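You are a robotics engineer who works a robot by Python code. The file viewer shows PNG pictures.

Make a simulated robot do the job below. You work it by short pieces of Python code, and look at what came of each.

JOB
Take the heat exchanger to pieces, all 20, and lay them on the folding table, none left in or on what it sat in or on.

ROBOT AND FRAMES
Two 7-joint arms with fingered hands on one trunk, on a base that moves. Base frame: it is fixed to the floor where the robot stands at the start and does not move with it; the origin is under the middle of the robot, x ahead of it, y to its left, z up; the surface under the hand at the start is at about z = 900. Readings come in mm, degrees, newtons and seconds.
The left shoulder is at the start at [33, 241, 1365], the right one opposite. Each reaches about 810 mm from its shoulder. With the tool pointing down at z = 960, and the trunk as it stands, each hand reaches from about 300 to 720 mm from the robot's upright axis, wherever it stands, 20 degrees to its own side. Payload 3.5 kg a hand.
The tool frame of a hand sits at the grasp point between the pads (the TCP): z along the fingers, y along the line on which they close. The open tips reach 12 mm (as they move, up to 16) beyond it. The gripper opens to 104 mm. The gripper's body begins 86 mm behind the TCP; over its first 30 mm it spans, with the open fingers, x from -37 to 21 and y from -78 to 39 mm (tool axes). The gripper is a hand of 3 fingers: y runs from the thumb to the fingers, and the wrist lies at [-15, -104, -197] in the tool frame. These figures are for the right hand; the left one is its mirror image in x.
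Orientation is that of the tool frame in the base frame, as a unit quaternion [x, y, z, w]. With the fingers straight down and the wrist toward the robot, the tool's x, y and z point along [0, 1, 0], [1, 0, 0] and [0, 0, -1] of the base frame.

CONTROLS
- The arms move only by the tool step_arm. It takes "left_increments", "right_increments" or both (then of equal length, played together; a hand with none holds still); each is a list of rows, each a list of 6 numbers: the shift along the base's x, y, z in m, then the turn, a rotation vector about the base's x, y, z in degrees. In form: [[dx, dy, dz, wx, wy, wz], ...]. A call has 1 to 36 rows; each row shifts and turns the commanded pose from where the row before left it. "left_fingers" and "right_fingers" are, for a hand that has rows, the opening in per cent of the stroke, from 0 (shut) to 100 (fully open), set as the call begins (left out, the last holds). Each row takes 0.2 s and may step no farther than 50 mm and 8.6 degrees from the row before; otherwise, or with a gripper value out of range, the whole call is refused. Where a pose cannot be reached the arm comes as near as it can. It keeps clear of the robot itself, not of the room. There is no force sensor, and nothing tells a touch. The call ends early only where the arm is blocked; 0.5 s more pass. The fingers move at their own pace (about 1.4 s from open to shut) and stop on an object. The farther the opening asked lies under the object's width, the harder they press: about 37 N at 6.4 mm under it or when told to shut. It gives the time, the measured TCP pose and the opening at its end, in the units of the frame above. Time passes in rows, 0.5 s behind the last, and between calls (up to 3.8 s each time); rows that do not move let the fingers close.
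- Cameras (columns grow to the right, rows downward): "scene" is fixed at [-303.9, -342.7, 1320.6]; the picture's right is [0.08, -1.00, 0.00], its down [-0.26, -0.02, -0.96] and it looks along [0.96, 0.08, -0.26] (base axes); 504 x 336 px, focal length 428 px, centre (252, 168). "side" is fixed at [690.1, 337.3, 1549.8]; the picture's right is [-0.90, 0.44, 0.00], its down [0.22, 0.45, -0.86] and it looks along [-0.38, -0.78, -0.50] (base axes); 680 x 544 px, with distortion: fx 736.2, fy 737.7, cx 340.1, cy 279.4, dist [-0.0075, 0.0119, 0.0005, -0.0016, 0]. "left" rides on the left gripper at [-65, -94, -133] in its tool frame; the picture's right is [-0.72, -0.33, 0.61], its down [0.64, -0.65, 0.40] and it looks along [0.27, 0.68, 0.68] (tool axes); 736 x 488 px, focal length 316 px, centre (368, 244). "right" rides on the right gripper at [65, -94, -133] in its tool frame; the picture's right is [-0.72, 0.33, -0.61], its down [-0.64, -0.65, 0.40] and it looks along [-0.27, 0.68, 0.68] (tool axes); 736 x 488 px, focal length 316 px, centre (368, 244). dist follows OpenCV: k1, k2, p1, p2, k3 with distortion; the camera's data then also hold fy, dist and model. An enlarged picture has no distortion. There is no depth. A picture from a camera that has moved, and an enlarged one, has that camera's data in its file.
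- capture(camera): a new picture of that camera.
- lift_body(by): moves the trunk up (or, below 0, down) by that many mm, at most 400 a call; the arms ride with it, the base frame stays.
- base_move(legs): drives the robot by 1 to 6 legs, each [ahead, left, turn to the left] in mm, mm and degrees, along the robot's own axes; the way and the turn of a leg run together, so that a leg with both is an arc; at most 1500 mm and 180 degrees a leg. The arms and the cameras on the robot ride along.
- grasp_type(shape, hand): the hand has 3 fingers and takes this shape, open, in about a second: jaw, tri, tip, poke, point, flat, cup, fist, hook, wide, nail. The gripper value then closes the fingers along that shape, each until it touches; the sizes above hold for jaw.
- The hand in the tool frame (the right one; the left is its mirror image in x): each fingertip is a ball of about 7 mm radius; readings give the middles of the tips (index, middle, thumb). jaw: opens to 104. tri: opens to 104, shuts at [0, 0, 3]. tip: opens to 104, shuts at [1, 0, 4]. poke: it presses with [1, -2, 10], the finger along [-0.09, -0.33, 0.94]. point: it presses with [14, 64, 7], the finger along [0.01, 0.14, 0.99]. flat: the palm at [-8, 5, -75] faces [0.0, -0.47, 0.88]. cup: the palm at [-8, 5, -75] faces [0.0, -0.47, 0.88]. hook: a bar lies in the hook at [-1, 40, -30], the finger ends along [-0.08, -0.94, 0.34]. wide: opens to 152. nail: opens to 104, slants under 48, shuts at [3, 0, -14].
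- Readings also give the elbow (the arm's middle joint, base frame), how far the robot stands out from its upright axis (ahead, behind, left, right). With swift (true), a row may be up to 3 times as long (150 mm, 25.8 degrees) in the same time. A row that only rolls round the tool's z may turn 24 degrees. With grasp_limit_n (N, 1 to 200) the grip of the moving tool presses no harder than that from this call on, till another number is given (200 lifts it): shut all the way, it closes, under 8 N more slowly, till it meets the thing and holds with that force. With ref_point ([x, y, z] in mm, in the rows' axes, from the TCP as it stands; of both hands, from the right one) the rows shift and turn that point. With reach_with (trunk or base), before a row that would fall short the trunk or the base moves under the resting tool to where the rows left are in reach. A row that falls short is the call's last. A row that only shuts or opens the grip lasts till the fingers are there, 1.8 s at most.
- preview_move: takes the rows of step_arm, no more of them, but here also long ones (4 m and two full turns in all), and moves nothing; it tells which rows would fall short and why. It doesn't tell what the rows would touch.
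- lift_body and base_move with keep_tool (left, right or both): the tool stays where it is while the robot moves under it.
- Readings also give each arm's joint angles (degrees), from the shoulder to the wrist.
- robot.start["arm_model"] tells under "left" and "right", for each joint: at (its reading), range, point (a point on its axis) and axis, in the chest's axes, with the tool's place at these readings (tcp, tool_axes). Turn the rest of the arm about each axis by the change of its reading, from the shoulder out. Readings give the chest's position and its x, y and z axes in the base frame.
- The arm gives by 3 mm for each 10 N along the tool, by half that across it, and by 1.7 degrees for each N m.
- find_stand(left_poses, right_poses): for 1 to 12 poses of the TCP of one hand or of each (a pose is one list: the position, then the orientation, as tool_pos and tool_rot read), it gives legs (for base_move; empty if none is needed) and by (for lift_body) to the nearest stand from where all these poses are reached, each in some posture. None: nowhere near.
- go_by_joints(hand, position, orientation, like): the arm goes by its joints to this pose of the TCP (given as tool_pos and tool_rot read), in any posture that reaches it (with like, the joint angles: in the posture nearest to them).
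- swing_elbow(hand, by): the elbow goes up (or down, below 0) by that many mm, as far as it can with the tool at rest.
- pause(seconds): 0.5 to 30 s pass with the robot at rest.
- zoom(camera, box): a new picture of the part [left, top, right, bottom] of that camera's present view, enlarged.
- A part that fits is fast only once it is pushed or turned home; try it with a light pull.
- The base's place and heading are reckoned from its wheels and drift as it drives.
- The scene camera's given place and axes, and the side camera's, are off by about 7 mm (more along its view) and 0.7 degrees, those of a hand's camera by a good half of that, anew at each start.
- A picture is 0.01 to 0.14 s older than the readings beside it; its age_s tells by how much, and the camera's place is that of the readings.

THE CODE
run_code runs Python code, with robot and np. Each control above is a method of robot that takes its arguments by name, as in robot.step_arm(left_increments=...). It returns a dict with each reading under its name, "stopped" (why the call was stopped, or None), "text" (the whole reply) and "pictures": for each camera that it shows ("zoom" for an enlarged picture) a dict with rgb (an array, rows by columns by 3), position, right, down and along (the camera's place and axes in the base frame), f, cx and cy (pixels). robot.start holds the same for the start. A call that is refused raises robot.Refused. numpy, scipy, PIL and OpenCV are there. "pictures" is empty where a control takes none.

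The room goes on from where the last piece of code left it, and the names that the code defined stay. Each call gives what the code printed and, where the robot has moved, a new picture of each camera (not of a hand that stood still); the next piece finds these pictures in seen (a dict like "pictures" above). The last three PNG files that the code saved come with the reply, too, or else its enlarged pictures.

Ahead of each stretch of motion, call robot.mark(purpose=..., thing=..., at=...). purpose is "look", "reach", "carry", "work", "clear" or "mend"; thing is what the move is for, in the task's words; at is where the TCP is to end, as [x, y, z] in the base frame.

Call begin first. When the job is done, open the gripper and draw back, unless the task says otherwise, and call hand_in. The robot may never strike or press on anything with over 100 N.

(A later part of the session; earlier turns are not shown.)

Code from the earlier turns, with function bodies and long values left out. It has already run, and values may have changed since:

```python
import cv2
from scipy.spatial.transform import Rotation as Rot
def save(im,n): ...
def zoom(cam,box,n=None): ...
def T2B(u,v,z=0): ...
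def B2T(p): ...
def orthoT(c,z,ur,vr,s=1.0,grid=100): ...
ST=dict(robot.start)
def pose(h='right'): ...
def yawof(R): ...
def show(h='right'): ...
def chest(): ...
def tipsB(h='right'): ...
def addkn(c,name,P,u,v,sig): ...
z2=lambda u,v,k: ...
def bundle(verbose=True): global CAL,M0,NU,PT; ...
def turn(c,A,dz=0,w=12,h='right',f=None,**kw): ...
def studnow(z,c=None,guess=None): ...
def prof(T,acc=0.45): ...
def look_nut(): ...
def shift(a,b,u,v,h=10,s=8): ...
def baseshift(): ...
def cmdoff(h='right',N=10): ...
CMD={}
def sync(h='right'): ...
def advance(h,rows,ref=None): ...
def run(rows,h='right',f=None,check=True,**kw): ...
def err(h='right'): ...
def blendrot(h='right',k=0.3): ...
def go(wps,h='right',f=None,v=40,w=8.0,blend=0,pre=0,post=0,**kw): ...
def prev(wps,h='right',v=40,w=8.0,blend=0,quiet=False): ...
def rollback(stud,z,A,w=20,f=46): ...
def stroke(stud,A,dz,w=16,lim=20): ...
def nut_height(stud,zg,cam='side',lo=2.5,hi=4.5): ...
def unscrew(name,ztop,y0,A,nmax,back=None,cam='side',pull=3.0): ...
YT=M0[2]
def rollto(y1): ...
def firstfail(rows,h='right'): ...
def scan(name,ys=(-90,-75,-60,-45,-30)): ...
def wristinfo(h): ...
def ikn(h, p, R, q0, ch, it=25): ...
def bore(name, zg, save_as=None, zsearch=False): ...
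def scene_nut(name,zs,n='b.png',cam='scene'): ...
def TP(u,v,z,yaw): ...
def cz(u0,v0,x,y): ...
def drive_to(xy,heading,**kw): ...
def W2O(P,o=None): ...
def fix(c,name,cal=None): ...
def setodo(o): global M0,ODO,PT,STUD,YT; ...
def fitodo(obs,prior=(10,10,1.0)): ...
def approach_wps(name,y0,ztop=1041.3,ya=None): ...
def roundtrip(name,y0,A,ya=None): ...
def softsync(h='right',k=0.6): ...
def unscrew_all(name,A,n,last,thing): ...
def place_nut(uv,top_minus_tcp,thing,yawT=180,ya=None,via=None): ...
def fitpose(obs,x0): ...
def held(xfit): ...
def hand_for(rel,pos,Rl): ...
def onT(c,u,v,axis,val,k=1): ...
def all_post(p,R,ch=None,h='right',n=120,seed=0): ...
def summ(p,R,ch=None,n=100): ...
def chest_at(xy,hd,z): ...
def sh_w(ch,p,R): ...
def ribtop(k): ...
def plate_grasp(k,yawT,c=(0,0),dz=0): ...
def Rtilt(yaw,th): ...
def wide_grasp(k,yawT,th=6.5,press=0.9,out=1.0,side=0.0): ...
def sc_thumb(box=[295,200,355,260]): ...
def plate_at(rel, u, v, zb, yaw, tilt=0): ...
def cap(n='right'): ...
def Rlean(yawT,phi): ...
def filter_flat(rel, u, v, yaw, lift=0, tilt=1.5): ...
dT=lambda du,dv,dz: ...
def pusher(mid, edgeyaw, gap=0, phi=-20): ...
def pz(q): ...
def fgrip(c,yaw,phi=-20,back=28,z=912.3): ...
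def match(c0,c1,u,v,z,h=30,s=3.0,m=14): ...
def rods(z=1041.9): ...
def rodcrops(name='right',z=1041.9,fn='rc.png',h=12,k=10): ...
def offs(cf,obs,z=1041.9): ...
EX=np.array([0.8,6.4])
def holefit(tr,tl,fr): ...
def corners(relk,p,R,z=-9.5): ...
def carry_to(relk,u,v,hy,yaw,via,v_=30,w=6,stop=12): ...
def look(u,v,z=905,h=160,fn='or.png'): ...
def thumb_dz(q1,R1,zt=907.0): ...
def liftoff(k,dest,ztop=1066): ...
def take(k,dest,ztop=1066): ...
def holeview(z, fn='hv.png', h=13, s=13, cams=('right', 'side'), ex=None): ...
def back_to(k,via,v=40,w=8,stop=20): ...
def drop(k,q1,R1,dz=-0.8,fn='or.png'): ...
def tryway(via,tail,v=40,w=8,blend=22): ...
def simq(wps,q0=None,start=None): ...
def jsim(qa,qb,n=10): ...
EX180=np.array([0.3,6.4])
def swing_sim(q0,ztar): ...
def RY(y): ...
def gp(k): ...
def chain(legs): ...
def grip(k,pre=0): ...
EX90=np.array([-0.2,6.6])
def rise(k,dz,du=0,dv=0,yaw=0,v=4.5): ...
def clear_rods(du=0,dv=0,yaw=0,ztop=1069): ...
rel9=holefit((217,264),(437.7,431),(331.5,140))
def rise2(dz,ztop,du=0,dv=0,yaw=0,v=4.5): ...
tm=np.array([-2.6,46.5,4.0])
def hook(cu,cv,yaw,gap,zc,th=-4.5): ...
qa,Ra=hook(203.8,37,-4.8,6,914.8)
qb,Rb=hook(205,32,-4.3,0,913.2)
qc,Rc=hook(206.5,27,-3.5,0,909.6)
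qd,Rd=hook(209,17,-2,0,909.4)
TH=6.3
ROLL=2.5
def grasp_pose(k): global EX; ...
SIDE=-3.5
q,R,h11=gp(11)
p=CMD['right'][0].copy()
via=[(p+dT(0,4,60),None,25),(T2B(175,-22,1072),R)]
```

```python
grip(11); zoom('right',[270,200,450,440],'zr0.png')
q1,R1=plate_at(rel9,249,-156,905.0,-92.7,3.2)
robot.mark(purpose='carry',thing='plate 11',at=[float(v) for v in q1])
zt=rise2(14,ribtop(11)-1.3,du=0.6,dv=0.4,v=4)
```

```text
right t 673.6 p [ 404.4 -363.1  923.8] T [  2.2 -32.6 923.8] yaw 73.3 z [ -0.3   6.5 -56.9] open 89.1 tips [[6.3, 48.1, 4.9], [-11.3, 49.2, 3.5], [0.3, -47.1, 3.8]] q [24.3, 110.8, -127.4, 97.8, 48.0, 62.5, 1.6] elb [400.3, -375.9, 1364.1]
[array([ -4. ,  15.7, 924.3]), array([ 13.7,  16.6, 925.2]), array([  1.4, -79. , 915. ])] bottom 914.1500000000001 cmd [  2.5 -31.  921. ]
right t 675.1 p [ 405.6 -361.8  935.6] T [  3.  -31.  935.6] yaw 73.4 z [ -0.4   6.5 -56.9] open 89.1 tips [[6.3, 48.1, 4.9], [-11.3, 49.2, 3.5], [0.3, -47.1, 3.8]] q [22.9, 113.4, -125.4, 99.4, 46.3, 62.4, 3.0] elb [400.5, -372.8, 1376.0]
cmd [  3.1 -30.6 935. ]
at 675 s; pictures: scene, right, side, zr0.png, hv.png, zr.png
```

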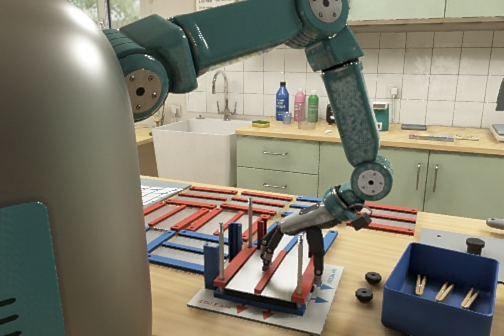

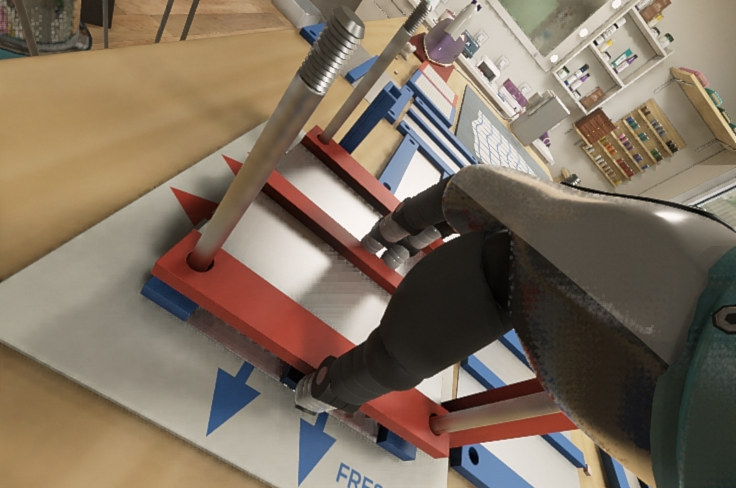

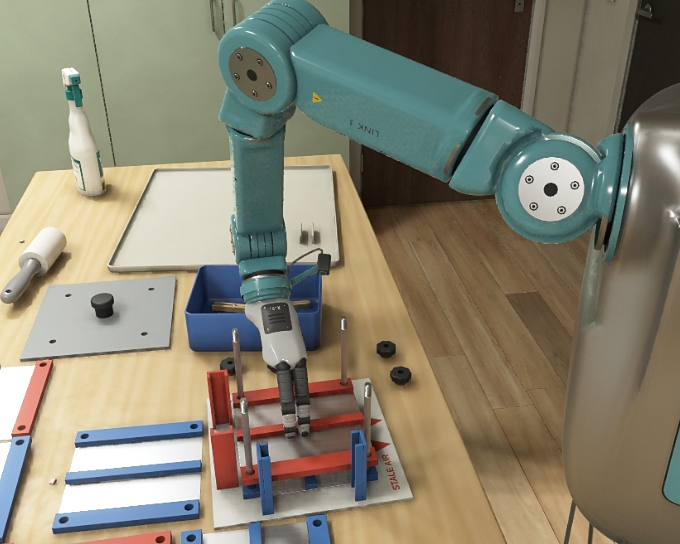

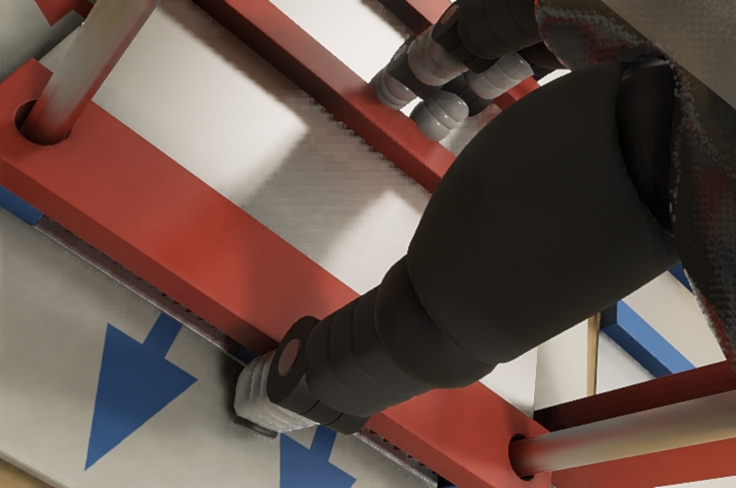

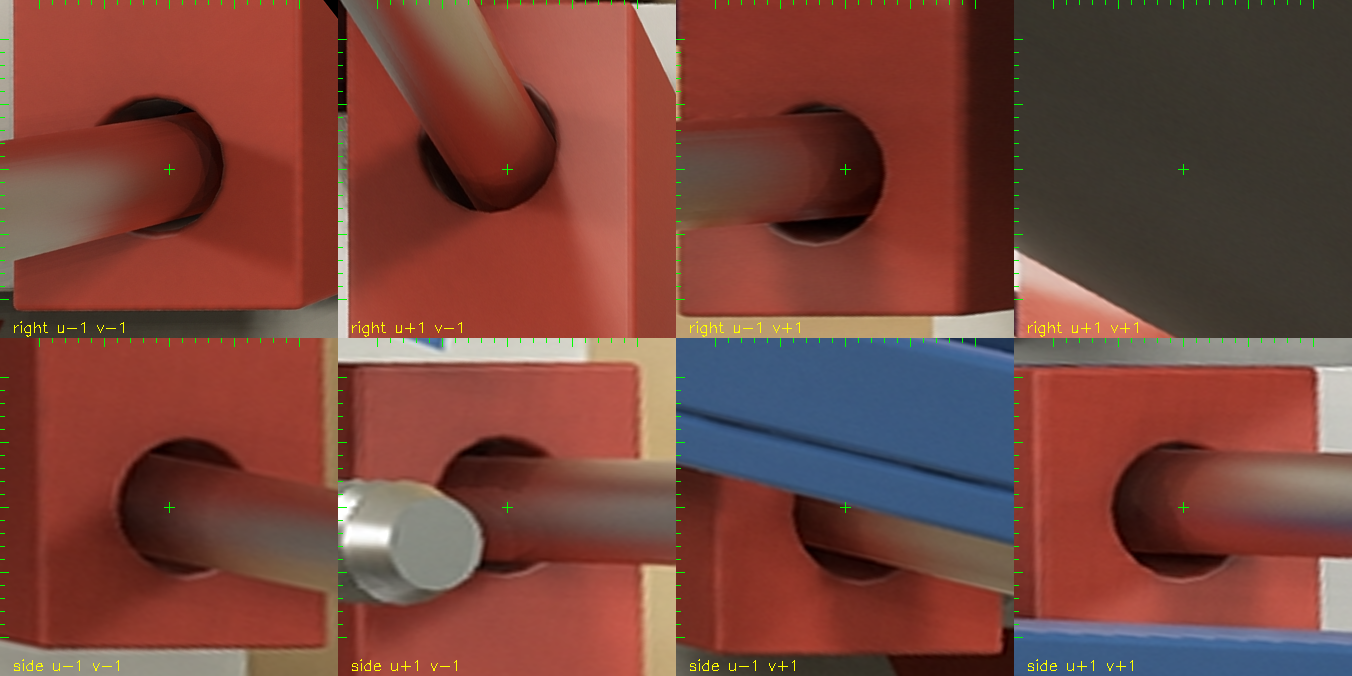

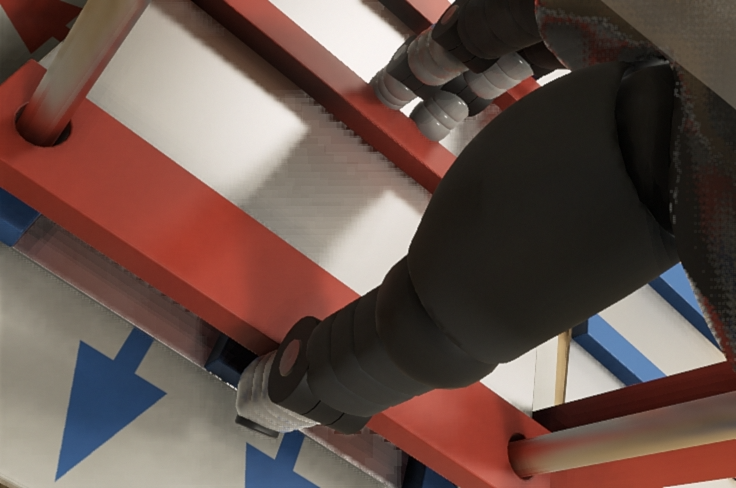

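```python
zt=rise2(45,zt,du=0.2,dv=-0.2,yaw=-0.25,v=4.5)
```

```text
right t 678.0 p [ 407.4 -361.7  980. ] T [  4.7 -30.4 980. ] yaw 73.4 z [ -0.3   6.6 -56.9] open 89.0 tips [[6.3, 48.1, 4.9], [-11.3, 49.2, 3.5], [1.5, -46.7, 4.4]] q [18.5, 121.3, -121.0, 103.7, 42.3, 64.1, 6.4] elb [389.1, -365.4, 1419.0]
cmd [  3.1 -30.8 980. ]
at 678 s; pictures: scene, right, side, hv.png, zr.png
```

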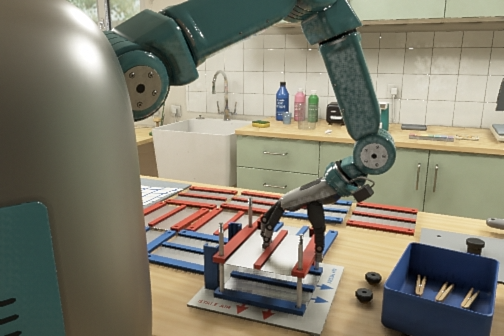

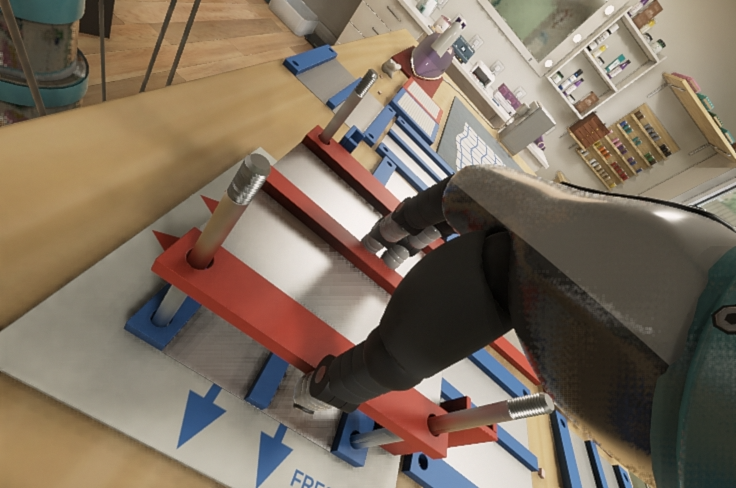

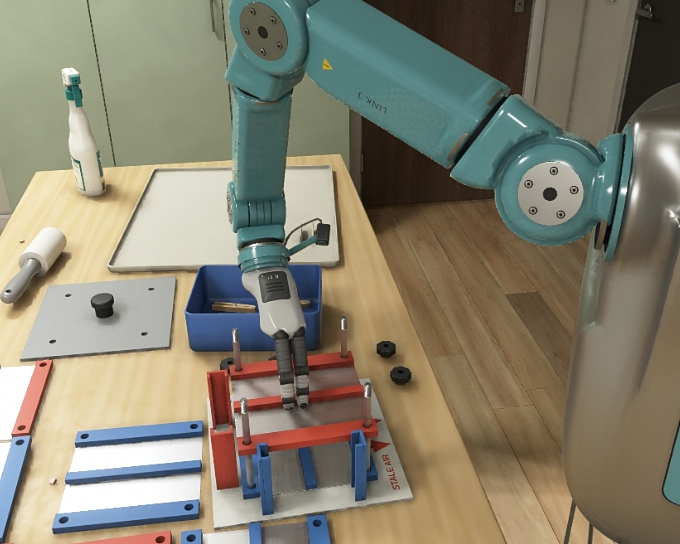

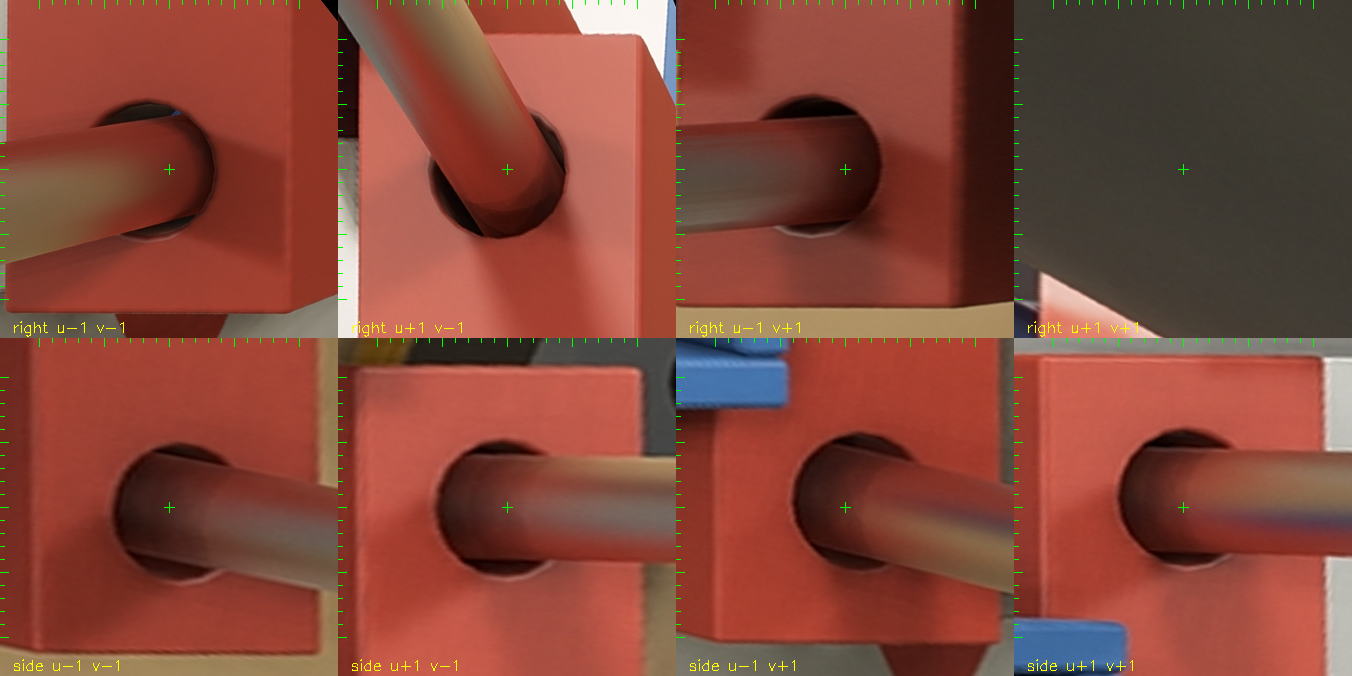

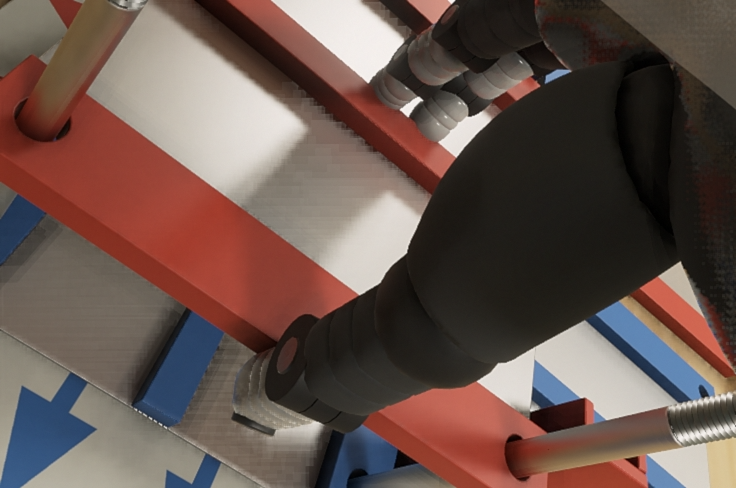

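```python
zt=rise2(42,zt,v=4.5)
```

```text
right t 680.4 p [ 406.5 -361.8 1022.8] T [   3.8  -30.8 1022.8] yaw 73.4 z [ -0.3   6.6 -56.9] open 89.0 tips [[6.3, 48.1, 4.9], [-11.3, 49.2, 3.5], [1.0, -46.2, 4.0]] q [14.7, 128.2, -118.4, 106.6, 39.5, 67.3, 9.3] elb [377.9, -352.2, 1449.6]
cmd [   3.1  -30.8 1022. ]
at 680 s; pictures: scene, right, side, hv.png, zr.png
```

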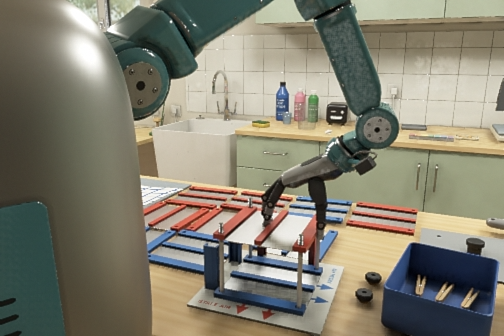

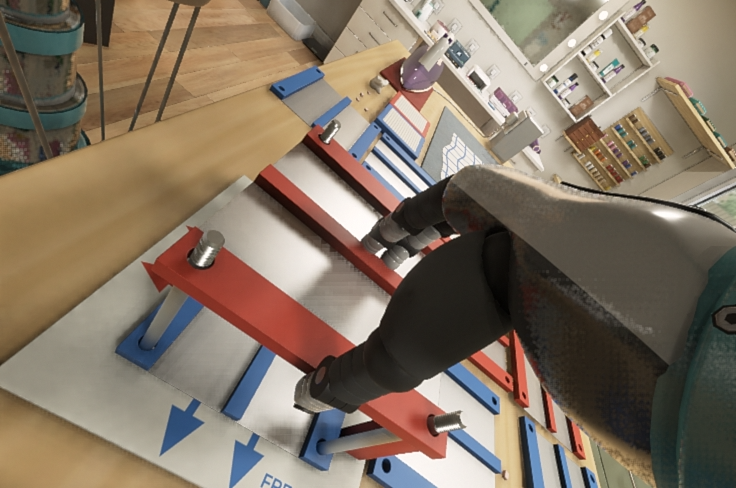

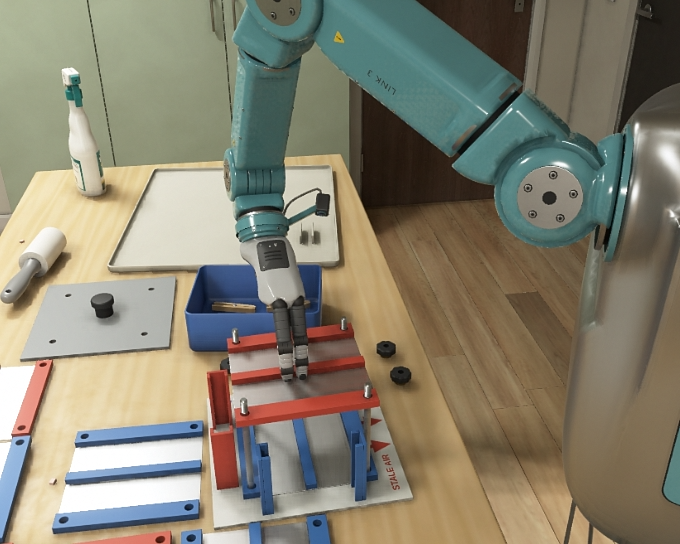

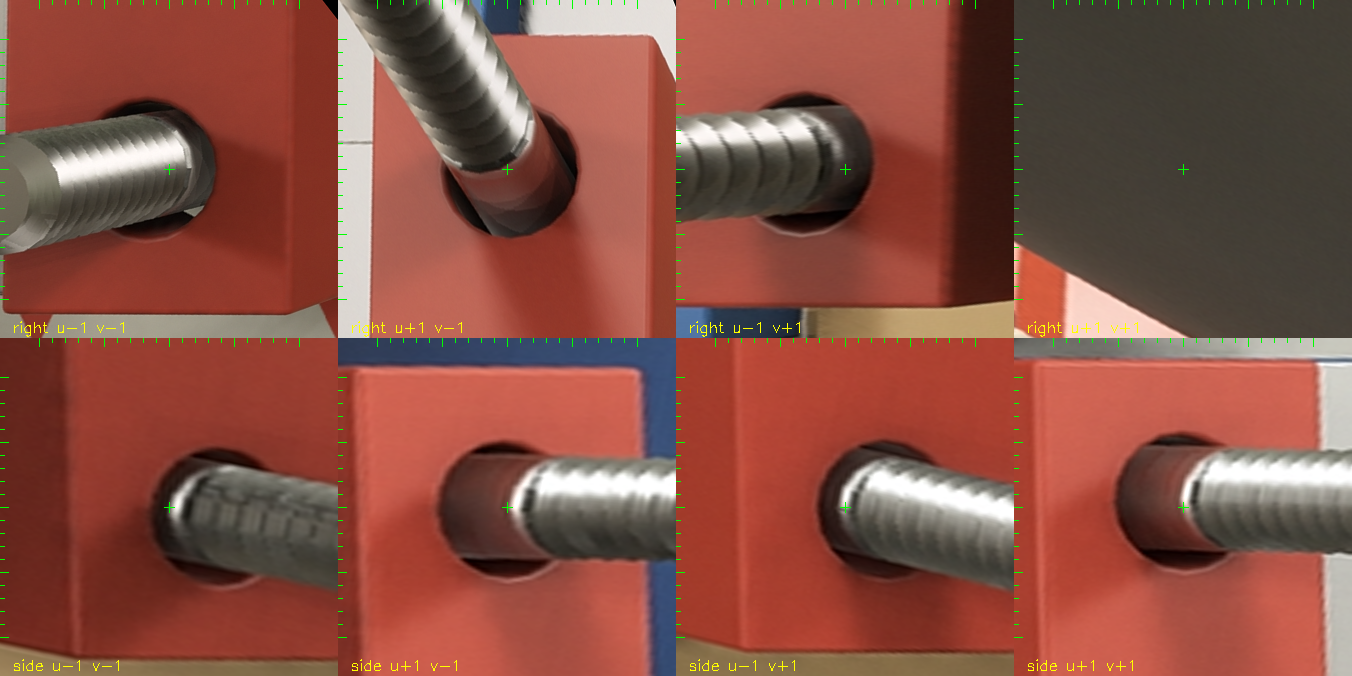

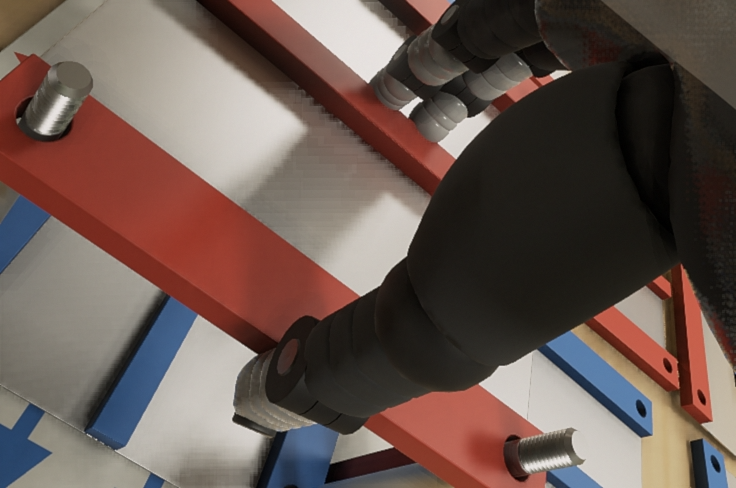

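```python
clear_rods(du=0.3,dv=0.2,ztop=1068)
```

```text
right t 682.9 p [ 406.9 -362.1 1068.5] T [   4.3  -31.  1068.5] yaw 73.3 z [ -0.5   6.4 -56.9] open 89.5 tips [[6.3, 48.1, 4.9], [-9.4, 48.2, 4.5], [-1.0, -47.2, 3.8]] q [11.0, 135.2, -116.4, 108.4, 37.1, 71.9, 12.7] elb [369.2, -330.4, 1481.8]
at 683 s; pictures: scene, right, side
```

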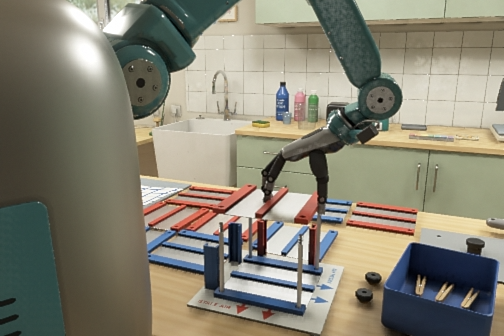

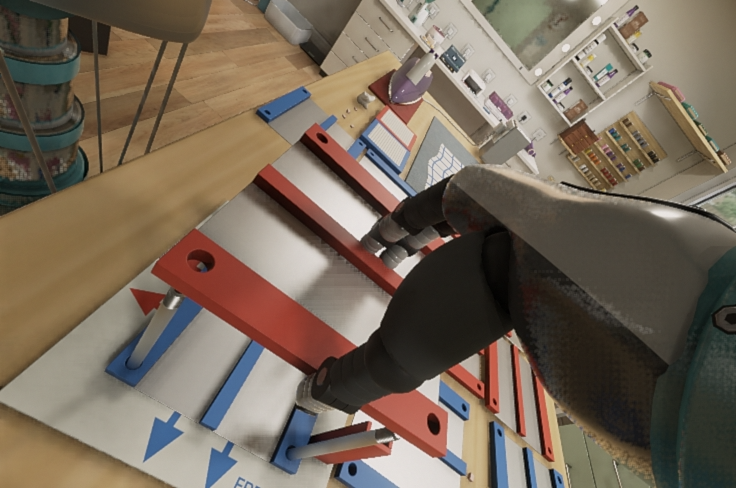

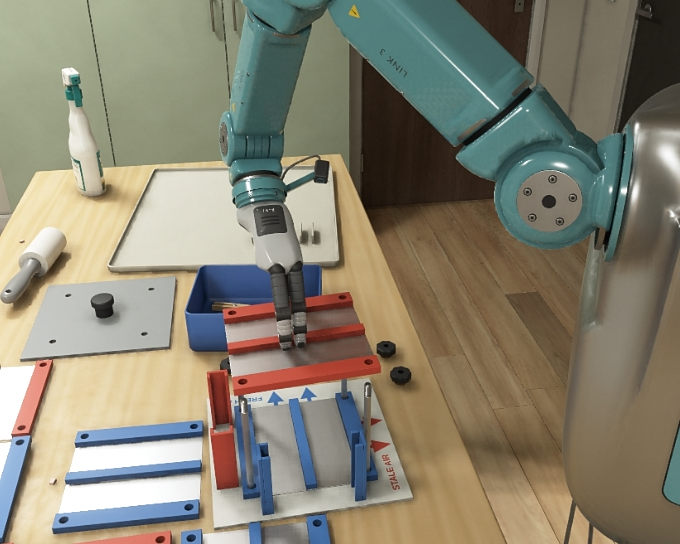

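```python
show()
rel11=holefit((200.5,260.5),(433,423.5),(323,138))
p,R=pose()
print('rel',rel11[0],np.degrees(rel11[1].as_rotvec()))
print([c.round(1) for c in corners(rel11,p,R)])
q1,R1=plate_at(rel11,250,-159,905.0,-92.7,3.2)
print(B2T(q1),yawof(R1)-YT,R1.as_matrix()[:,2]*57.3)
print([c.round(1) for c in corners(rel11,q1,R1)], thumb_dz(q1,R1))
c=cap('right'); im=c['rgb'].copy()
for x in ((200.5,260.5),(433,423.5),(323,138)): cv2.drawMarker(im,(int(x[0]),int(x[1])),(0,255,0),cv2.MARKER_CROSS,9,1)
save(im,'a.png'); save(cap('side')['rgb'],'b.png'); save(cap('scene')['rgb'],'c.png')
```

```text
right t 682.9 p [ 406.9 -362.1 1068.5] T [   4.3  -31.  1068.5] yaw 73.3 z [ -0.5   6.4 -56.9] open 89.5 tips [[6.3, 48.1, 4.9], [-9.4, 48.2, 4.5], [-1.0, -47.2, 3.8]] q [11.0, 135.2, -116.4, 108.4, 37.1, 71.9, 12.7] elb [369.2, -330.4, 1481.8]
rel [ 4.  37.3  3.5] [  0.9 178.4   9.1]
[array([ -79.2,  -74. , 1060.7]), array([  80.8,  -73. , 1058.1]), array([  79.7,   87. , 1058.6]), array([ -80.2,   86. , 1061.2])]
[ 212.4 -160.9  916.1] -3.3537709259658968 [  3.    0.4 -57.2]
[array([173.5, -75.3, 909.5]), array([ 165.9, -235.1,  909.4]), array([ 325.5, -242.6,  900.5]), array([333. , -82.8, 900.6])] -3.123739857375085
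at 683 s; pictures: a.png, b.png, c.png
```

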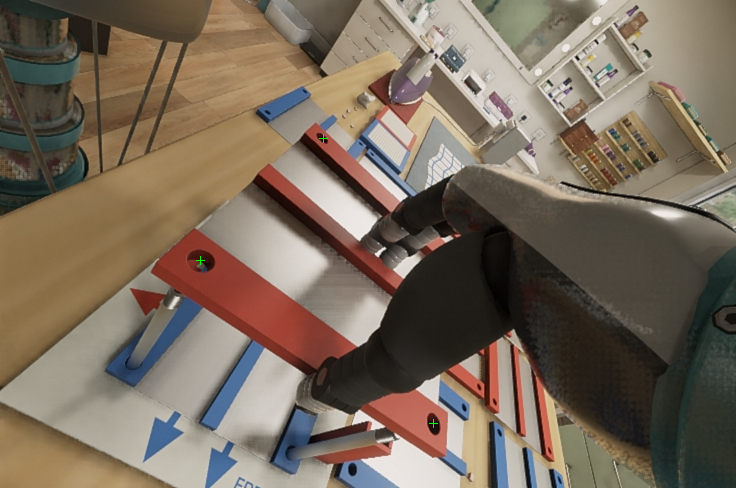

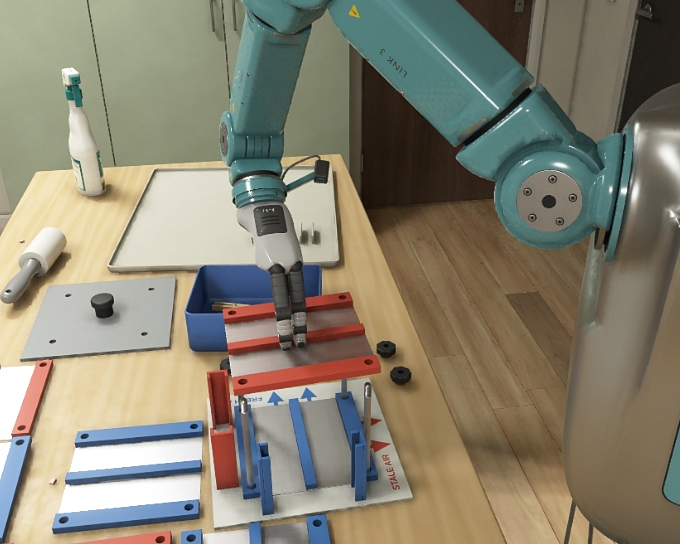

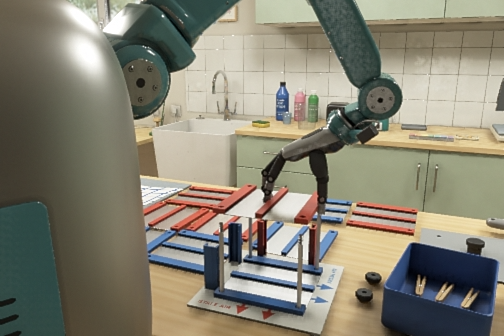

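```python
hi=q1+dT(10,0,0); hi[2]=1070
lo=q1+dT(10,0,26)
p0=CMD['right'][0]
midp=(p0+hi)/2+[0,0,6]
W=[(hi,R1),(lo,None),(q1+dT(2,0,15),None)]
chain([('carry',W)]); prev(W)
s_=simq(W); print(s_.round(0))
cs=fix(cap('side'),'side'); im=orthoT(cs,905,(60,520),(-460,120),1.5,50); save(im,'or.png')
```

```text
carry end [ -12.  105. -102.   81.  113.   44.   56.] err 0.0 min elbow 1338.0 q5 max 113.0 q2 max 134.0
17 every row is in reach
[[  10.  134. -117.  108.   39.   73.   13.    0.  -36.   -8. 1479.    8.  -33. 1068.]
 [   9.  133. -117.  107.   42.   74.   14.    0.  -32.   -7. 1476.   16.  -38. 1068.]
 [   8.  132. -118.  105.   46.   75.   15.    0.  -28.   -6. 1472.   25.  -44. 1068.]
 [   8.  131. -119.  104.   49.   75.   17.    0.  -25.   -6. 1469.   35.  -49. 1068.]
 [   7.  131. -119.  103.   52.   76.   19.    0.  -22.   -5. 1466.   44.  -55. 1068.]
 [   6.  130. -120.  102.   55.   76.   21.    0.  -19.   -4. 1463.   53.  -60. 1068.]
 [   6.  129. -120.  101.   58.   76.   24.    0.  -16.   -4. 1461.   62.  -66. 1069.]
 [   5.  129. -121.  100.   61.   76.   26.    0.  -14.   -3. 1458.   72.  -71. 1069.]
 [   4.  128. -121.  100.   64.   76.   28.    0.  -11.   -2. 1456.   81.  -77. 1069.]
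 [   3.  128. -121.   99.   67.   75.   31.    0.   -9.   -1. 1454.   90.  -82. 1069.]
 [   3.  127. -121.   98.   70.   75.   33.    0.   -7.    1. 1452.  100.  -88. 1069.]
 [   2.  127. -120.   98.   73.   74.   36.    0.   -4.    2. 1450.  109.  -93. 1069.]
 [   1.  126. -120.   97.   76.   73.   39.    0.   -2.    4. 1449.  118.  -99. 1069.]
 [  -0.  126. -119.   97.   78.   72.   41.    0.    0.    6. 1447.  128. -104. 1069.]
 [  -1.  126. -119.   96.   81.   70.   44.    0.    3.    8. 1446.  137. -110. 1069.]
 [  -3.  125. -118.   96.   83.   69.   47.    0.    5.   11. 1444.  146. -116. 1069.]
 [  -4.  125. -117.   95.   86.   67.   50.    0.    8.   14. 1442.  155. -121. 1069.]
 [  -5.  125. -116.   95.   88.   65.   53.    0.   10.   16. 1441.  165. -127. 1069.]
 [  -6.  125. -115.   94.   90.   63.   56.    0.   13.   19. 1439.  174. -132. 1070.]
 [  -8.  124. -114.   93.   92.   61.   59.    0.   15.   22. 1438.  183. -138. 1070.]
 [  -9.  124. -112.   92.   94.   58.   62.    0.   17.   25. 1436.  193. -143. 1070.]
 [ -10.  124. -111.   92.   95.   55.   66.    0.   20.   28. 1434.  202. -149. 1070.]
 [ -11.  124. -109.   91.   97.   52.   69.    0.   22.   31. 1432.  210. -154. 1069.]
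 [ -12.  124. -108.   91.   99.   49.   71.    0.   24.   33. 1431.  216. -157. 1065.]
 [ -13.  122. -107.   89.  100.   48.   71.    0.   27.   29. 1421.  222. -161. 1054.]
 [ -12.  119. -106.   88.  102.   47.   69.    0.   30.   22. 1410.  222. -161. 1034.]
 [ -12.  117. -105.   87.  104.   46.   66.    0.   33.   16. 1397.  222. -161. 1015.]
 [ -11.  114. -104.   85.  106.   45.   64.    0.   36.   11. 1384.  222. -161.  995.]
 [ -11.  111. -103.   84.  108.   45.   62.    0.   38.    5. 1370.  222. -161.  975.]
 [ -11.  108. -103.   82.  110.   44.   60.    0.   39.    0. 1356.  222. -161.  955.]
 [ -11.  105. -102.   81.  112.   44.   58.    0.   40.   -4. 1343.  219. -161.  938.]
 [ -12.  105. -102.   81.  113.   44.   56.    0.   40.   -5. 1338.  214. -161.  931.]]
at 683 s; pictures: scene, side, or.png
```

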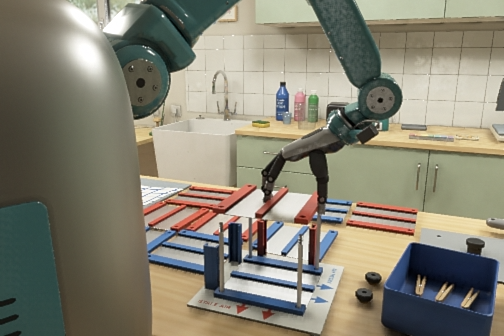

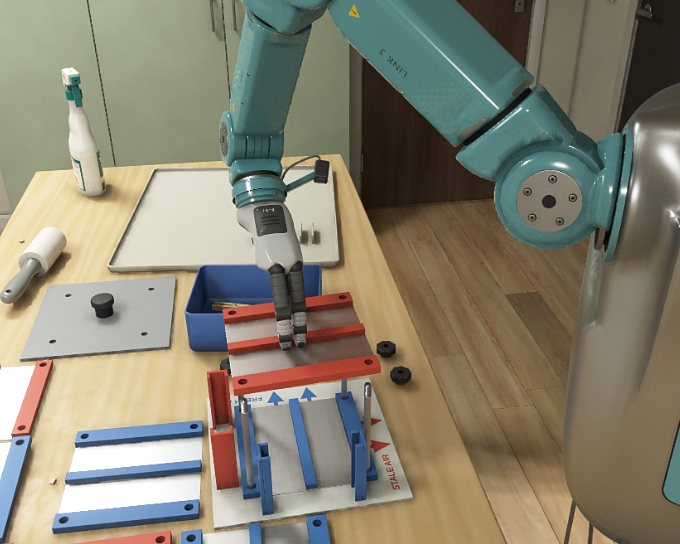

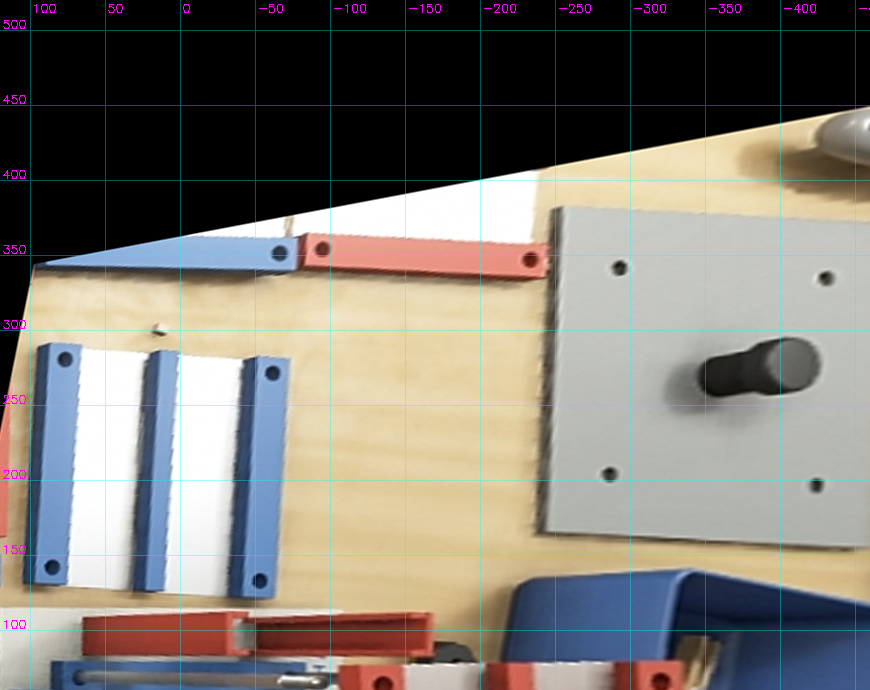

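```python
q1,R1=plate_at(rel11,249,-156.5,905.0,-92.7,3.2)
hi=q1+dT(10,0,0); hi[2]=1070
robot.mark(purpose='carry',thing='plate 11',at=[float(x) for x in q1])
go([(hi,R1),(q1+dT(9,0,32),None,20),(q1+dT(1,0,15),None,10)],v=20,w=6,blend=18)
show(); look(249,-156,z=909.9)
```

```text
right t 688.2 p [ 571.1 -542.5  932.4] T [ 212.6 -157.9  932.4] yaw -20.1 z [  3.1   0.  -57.2] open 89.3 tips [[6.3, 48.1, 4.9], [-11.3, 49.6, 5.4], [-0.2, -46.9, 4.1]] q [14.1, 107.5, -116.7, 82.4, 109.3, 36.3, 50.1] elb [421.9, -367.7, 1353.9]
at 688 s; pictures: scene, right, side, or.png
```

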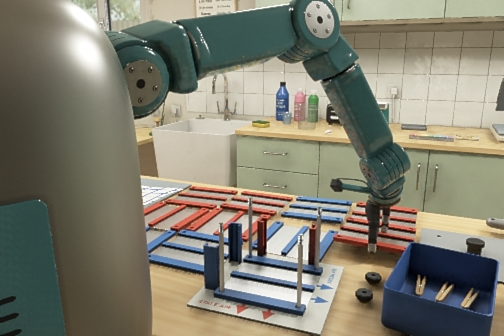

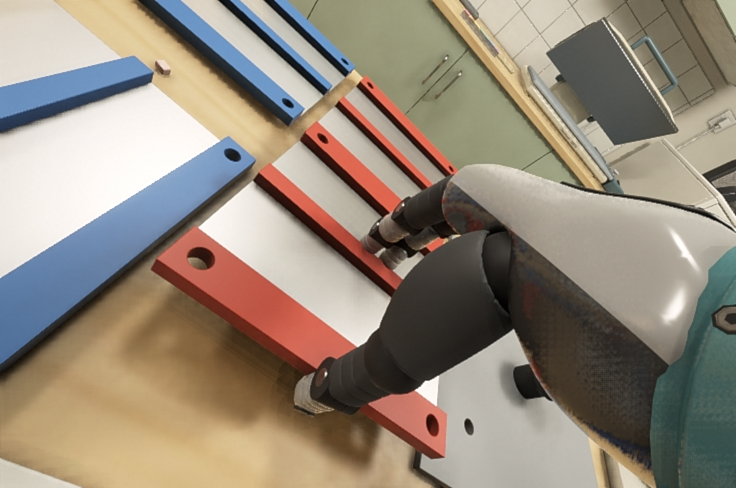

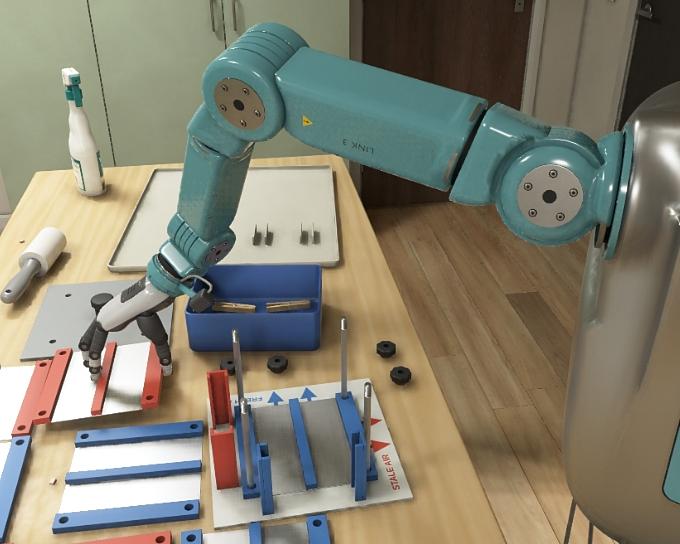

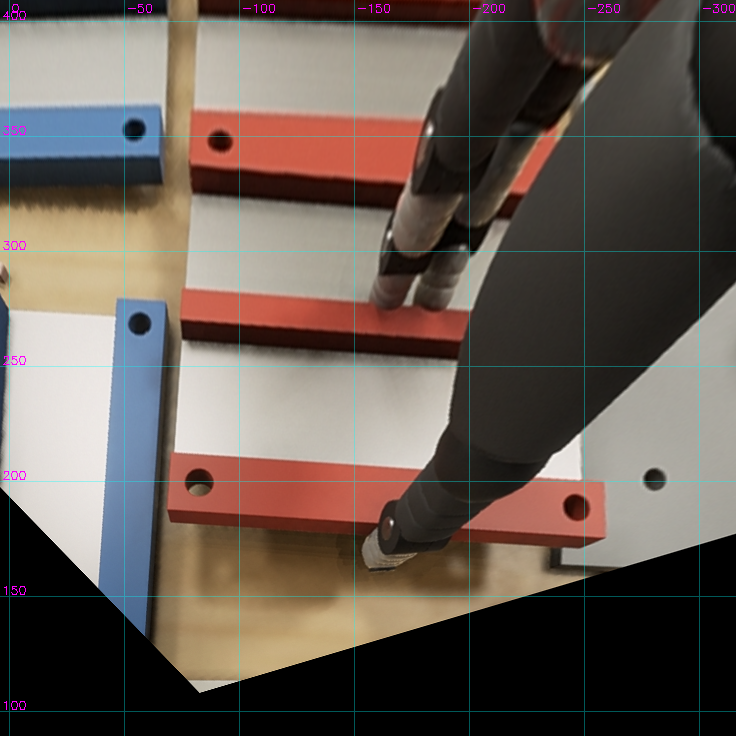

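```python
rel11=holefit((201,258.5),(432.5,425),(323.5,138))
print([c.round(1) for c in corners(rel11,q1,R1)], thumb_dz(q1,R1))
dz=thumb_dz(q1,R1)
drop(11,q1,R1,dz=max(dz,-3.0))
show()
```

```text
[array([172.5, -73.4, 911.3]), array([ 164.3, -233.1,  908.5]), array([ 323.7, -241.2,  897.8]), array([331.9, -81.4, 900.5])] -2.8570016434966874
right t 689.7 p [ 570.4 -543.1  914.7] T [ 212.1 -158.7  914.7] yaw -19.9 z [  3.4  -0.1 -57.2] open 89.0 tips [[6.3, 48.1, 4.9], [-12.4, 47.8, 4.8], [0.7, -47.4, 4.0]] q [14.4, 104.5, -117.8, 80.6, 112.2, 37.4, 48.4] elb [428.7, -369.2, 1339.3]
right t 692.1 p [ 570.6 -541.4  965.8] T [ 211.8 -157.   965.8] yaw -20.0 z [  2.9   0.3 -57.2] open 96.9 tips [[6.5, 57.1, 3.2], [-11.2, 56.7, 3.9], [-0.2, -58.0, 1.8]] q [12.8, 113.4, -114.6, 86.0, 104.3, 35.0, 53.4] elb [413.7, -359.8, 1383.2]
at 692 s; pictures: scene, right, side, or.png
```

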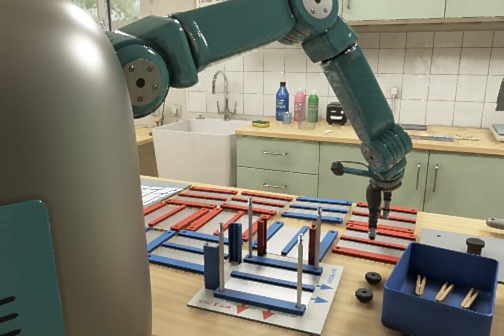

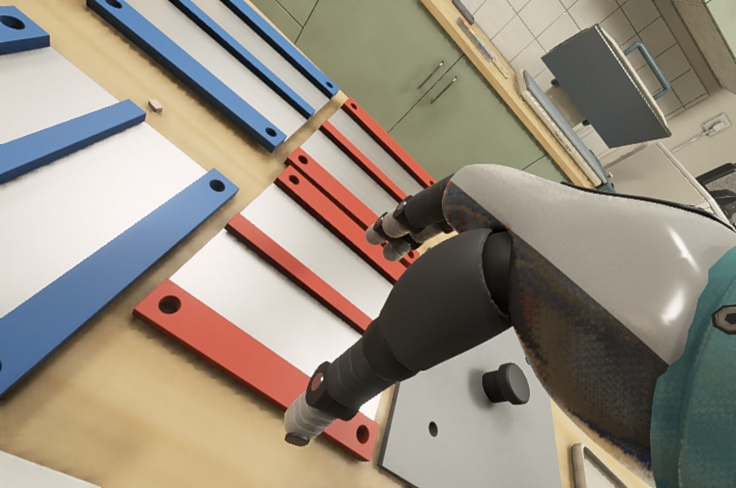

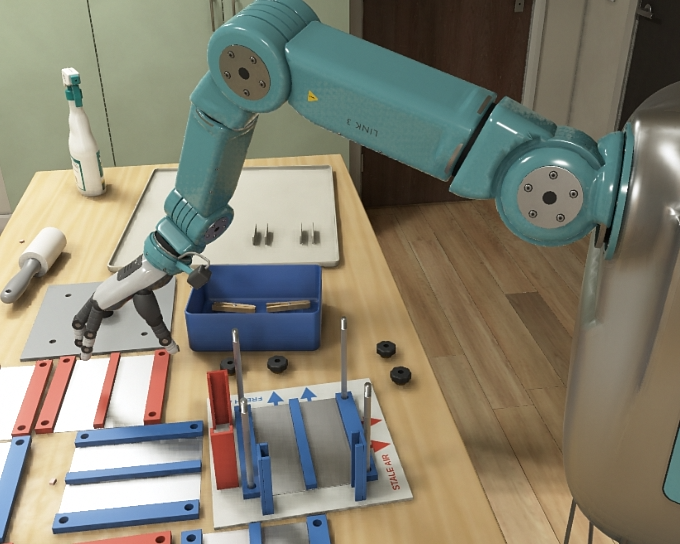

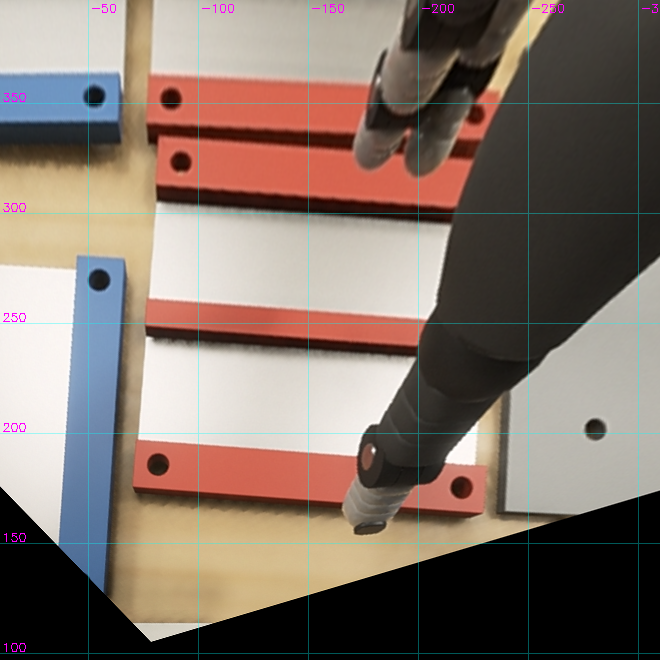

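```python
TH,FG,ROLL,SIDE=1.5,76,2.5,-3.5
q,R,hov=gp(12)
print(B2T(q),[B2T(q+R.apply(t)).round(1) for t in ([6.3,48.1,4.9],[-11.3,48.5,4.8],[0,-47.2,4.0])])
p0=CMD['right'][0]
up=p0.copy(); up[2]=1062
via=[(up+dT(-6,0,0),RY(15)),(T2B(120,-70,1085),RY(95))]
rel12=(np.array([4.0,37.3,3.0]),R.inv()*Rot.from_rotvec([0,0,np.radians(YT+90)]))
q1,R1=plate_at(rel12,-112,210,902.4,89,1.3)
print(B2T(q1),yawof(R1)-YT)
h1=q1.copy(); h1[2]=1066
chain([('in',via+[(hov,R),(q,None)]),('up',[(hov,None)]),('carry',[(h1,R1),(q1,None)])])
prev(via+[(hov,R),(q,None)])
print(simq(via+[(hov,R),(q,None)]).round(0))
```

```text
[ 37.9   9.1 915.5] [array([-10.3,   2.6, 912.1]), array([-10.7,  20.2, 911.5]), array([ 85. ,   8.9, 910.3])]
[-74.6 213.5 914.6] 178.99999999999997
in end [-10. 111. -64.  97. -28.  55.   9.] err 0.0 min elbow 1369.0 q5 max 103.0 q2 max 136.0
up end [  4. 136. -72. 108. -23.  70.   5.] err 0.0 min elbow 1377.0 q5 max 27.0 q2 max 136.0
carry end [-40.  96.  -0. 123. -66.  53.  76.] err 0.0 min elbow 1294.0 q5 max 66.0 q2 max 137.0
29 every row is in reach
[[  11.  114. -115.   86.  103.   38.   54.    0.   12.  -27. 1387.  211. -158.  973.]
 [  10.  116. -115.   87.   99.   41.   55.    0.   10.  -24. 1397.  210. -158.  991.]
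 [   8.  118. -116.   87.   96.   45.   56.    0.    8.  -20. 1407.  209. -158. 1010.]
 [   7.  119. -117.   87.   93.   49.   56.    0.    6.  -16. 1416.  207. -158. 1030.]
 [   6.  121. -118.   87.   91.   53.   56.    0.    3.  -13. 1424.  205. -157. 1049.]
 [   5.  122. -118.   87.   89.   57.   55.    0.    2.  -11. 1428.  201. -153. 1059.]
 [   5.  121. -119.   85.   87.   60.   54.    0.    3.  -11. 1426.  198. -151. 1062.]
 [   4.  121. -120.   84.   85.   64.   53.    0.    4.  -11. 1424.  195. -147. 1064.]
 [   4.  120. -121.   83.   84.   67.   52.    0.    6.  -11. 1422.  191. -144. 1066.]
 [   4.  120. -121.   82.   82.   70.   50.    0.    7.  -12. 1420.  187. -139. 1067.]
 [   4.  120. -121.   81.   81.   72.   48.    0.    8.  -12. 1418.  183. -135. 1068.]
 [   3.  119. -122.   80.   79.   75.   47.    0.    8.  -12. 1416.  179. -131. 1069.]
 [   3.  119. -122.   80.   77.   77.   45.    0.    9.  -12. 1415.  174. -126. 1070.]
 [   3.  119. -122.   79.   75.   79.   43.    0.   10.  -12. 1414.  170. -122. 1071.]
 [   3.  118. -122.   78.   73.   81.   41.    0.   10.  -12. 1413.  166. -118. 1073.]
 [   3.  118. -121.   77.   71.   83.   39.    0.   11.  -12. 1412.  162. -113. 1074.]
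 [   3.  118. -121.   76.   69.   84.   38.    0.   11.  -12. 1412.  158. -109. 1075.]
 [   3.  118. -120.   76.   66.   86.   36.    0.   11.  -12. 1412.  153. -105. 1076.]
 [   3.  118. -120.   75.   64.   87.   34.    0.   10.  -12. 1412.  149. -100. 1077.]
 [   3.  119. -119.   75.   61.   88.   32.    0.   10.  -11. 1413.  145.  -96. 1078.]
 [   4.  119. -118.   74.   58.   89.   30.    0.   10.  -11. 1415.  141.  -92. 1079.]
 [   4.  119. -117.   74.   55.   89.   29.    0.    9.  -11. 1416.  137.  -87. 1081.]
 [   4.  120. -116.   74.   52.   90.   27.    0.    8.  -10. 1418.  132.  -83. 1082.]
 [   4.  120. -114.   74.   49.   90.   25.    0.    8.  -10. 1419.  128.  -78. 1082.]
 [   4.  121. -113.   74.   46.   90.   24.    0.    7.   -9. 1421.  124.  -74. 1083.]
 [   4.  121. -111.   74.   43.   90.   22.    0.    7.   -8. 1423.  120.  -70. 1083.]
 [   4.  122. -110.   75.   39.   90.   20.    0.    6.   -7. 1426.  116.  -66. 1083.]
 [   4.  122. -108.   75.   36.   90.   19.    0.    6.   -5. 1428.  112.  -63. 1083.]
 [   4.  123. -106.   76.   33.   89.   17.    0.    6.   -3. 1430.  108.  -59. 1082.]
 [   3.  123. -104.   77.   30.   89.   15.    0.    5.   -1. 1433.  105.  -55. 1082.]
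 [   3.  124. -102.   78.   27.   88.   14.    0.    5.    2. 1436.  101.  -52. 1081.]
 [   2.  125. -100.   79.   25.   87.   12.    0.    5.    5. 1438.   97.  -48. 1080.]
 [   2.  125.  -98.   80.   22.   87.   10.    0.    5.    8. 1441.   93.  -44. 1079.]
 [   1.  126.  -96.   82.   19.   86.    9.    0.    5.   11. 1444.   89.  -41. 1079.]
 [   1.  127.  -94.   83.   17.   85.    7.    0.    5.   15. 1448.   86.  -37. 1078.]
 [  -0.  127.  -92.   85.   14.   84.    6.    0.    4.   18. 1451.   82.  -33. 1077.]
 [  -1.  128.  -90.   86.   11.   82.    5.    0.    4.   22. 1454.   78.  -30. 1076.]
 [  -1.  129.  -88.   88.    9.   81.    3.    0.    3.   26. 1458.   74.  -26. 1076.]
 [  -2.  130.  -87.   90.    6.   80.    2.    0.    2.   30. 1461.   71.  -22. 1075.]
 [  -3.  131.  -85.   92.    4.   79.    1.    0.    1.   34. 1465.   67.  -19. 1074.]
 [  -3.  132.  -83.   94.    1.   77.    0.    0.    0.   38. 1468.   63.  -15. 1073.]
 [  -3.  133.  -81.   96.   -1.   76.   -0.    0.   -1.   41. 1472.   59.  -11. 1072.]
 [  -4.  134.  -79.   98.   -4.   74.   -1.    0.   -3.   45. 1476.   55.   -8. 1072.]
 [  -4.  134.  -78.  100.   -7.   73.   -1.    0.   -4.   47. 1479.   52.   -4. 1071.]
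 [  -4.  135.  -76.  102.  -10.   71.   -2.    0.   -6.   50. 1482.   48.   -1. 1069.]
 [  -4.  135.  -74.  104.  -13.   70.   -2.    0.   -7.   51. 1484.   46.    2. 1067.]
 [  -4.  136.  -73.  106.  -16.   69.   -1.    0.   -8.   52. 1485.   43.    4. 1065.]
 [  -3.  135.  -71.  107.  -18.   67.   -0.    0.   -6.   51. 1483.   40.    7. 1058.]
 [  -4.  133.  -71.  107.  -19.   65.    1.    0.    1.   47. 1472.   38.    9. 1041.]
 [  -4.  129.  -70.  106.  -21.   62.    3.    0.   10.   42. 1458.   38.    9. 1021.]
 [  -5.  126.  -69.  105.  -22.   61.    4.    0.   18.   38. 1443.   38.    9. 1001.]
 [  -6.  123.  -69.  104.  -23.   59.    5.    0.   26.   34. 1427.   38.    9.  981.]
 [  -7.  119.  -67.  102.  -24.   57.    6.    0.   33.   30. 1411.   38.    9.  962.]
 [  -8.  116.  -66.  100.  -26.   56.    7.    0.   39.   26. 1393.   38.    9.  942.]
 [  -9.  113.  -65.   98.  -27.   55.    8.    0.   43.   22. 1377.   38.    9.  924.]
 [ -10.  111.  -64.   97.  -28.   55.    9.    0.   44.   20. 1369.   38.    9.  915.]]
at 692 s; pictures: scene, side
```

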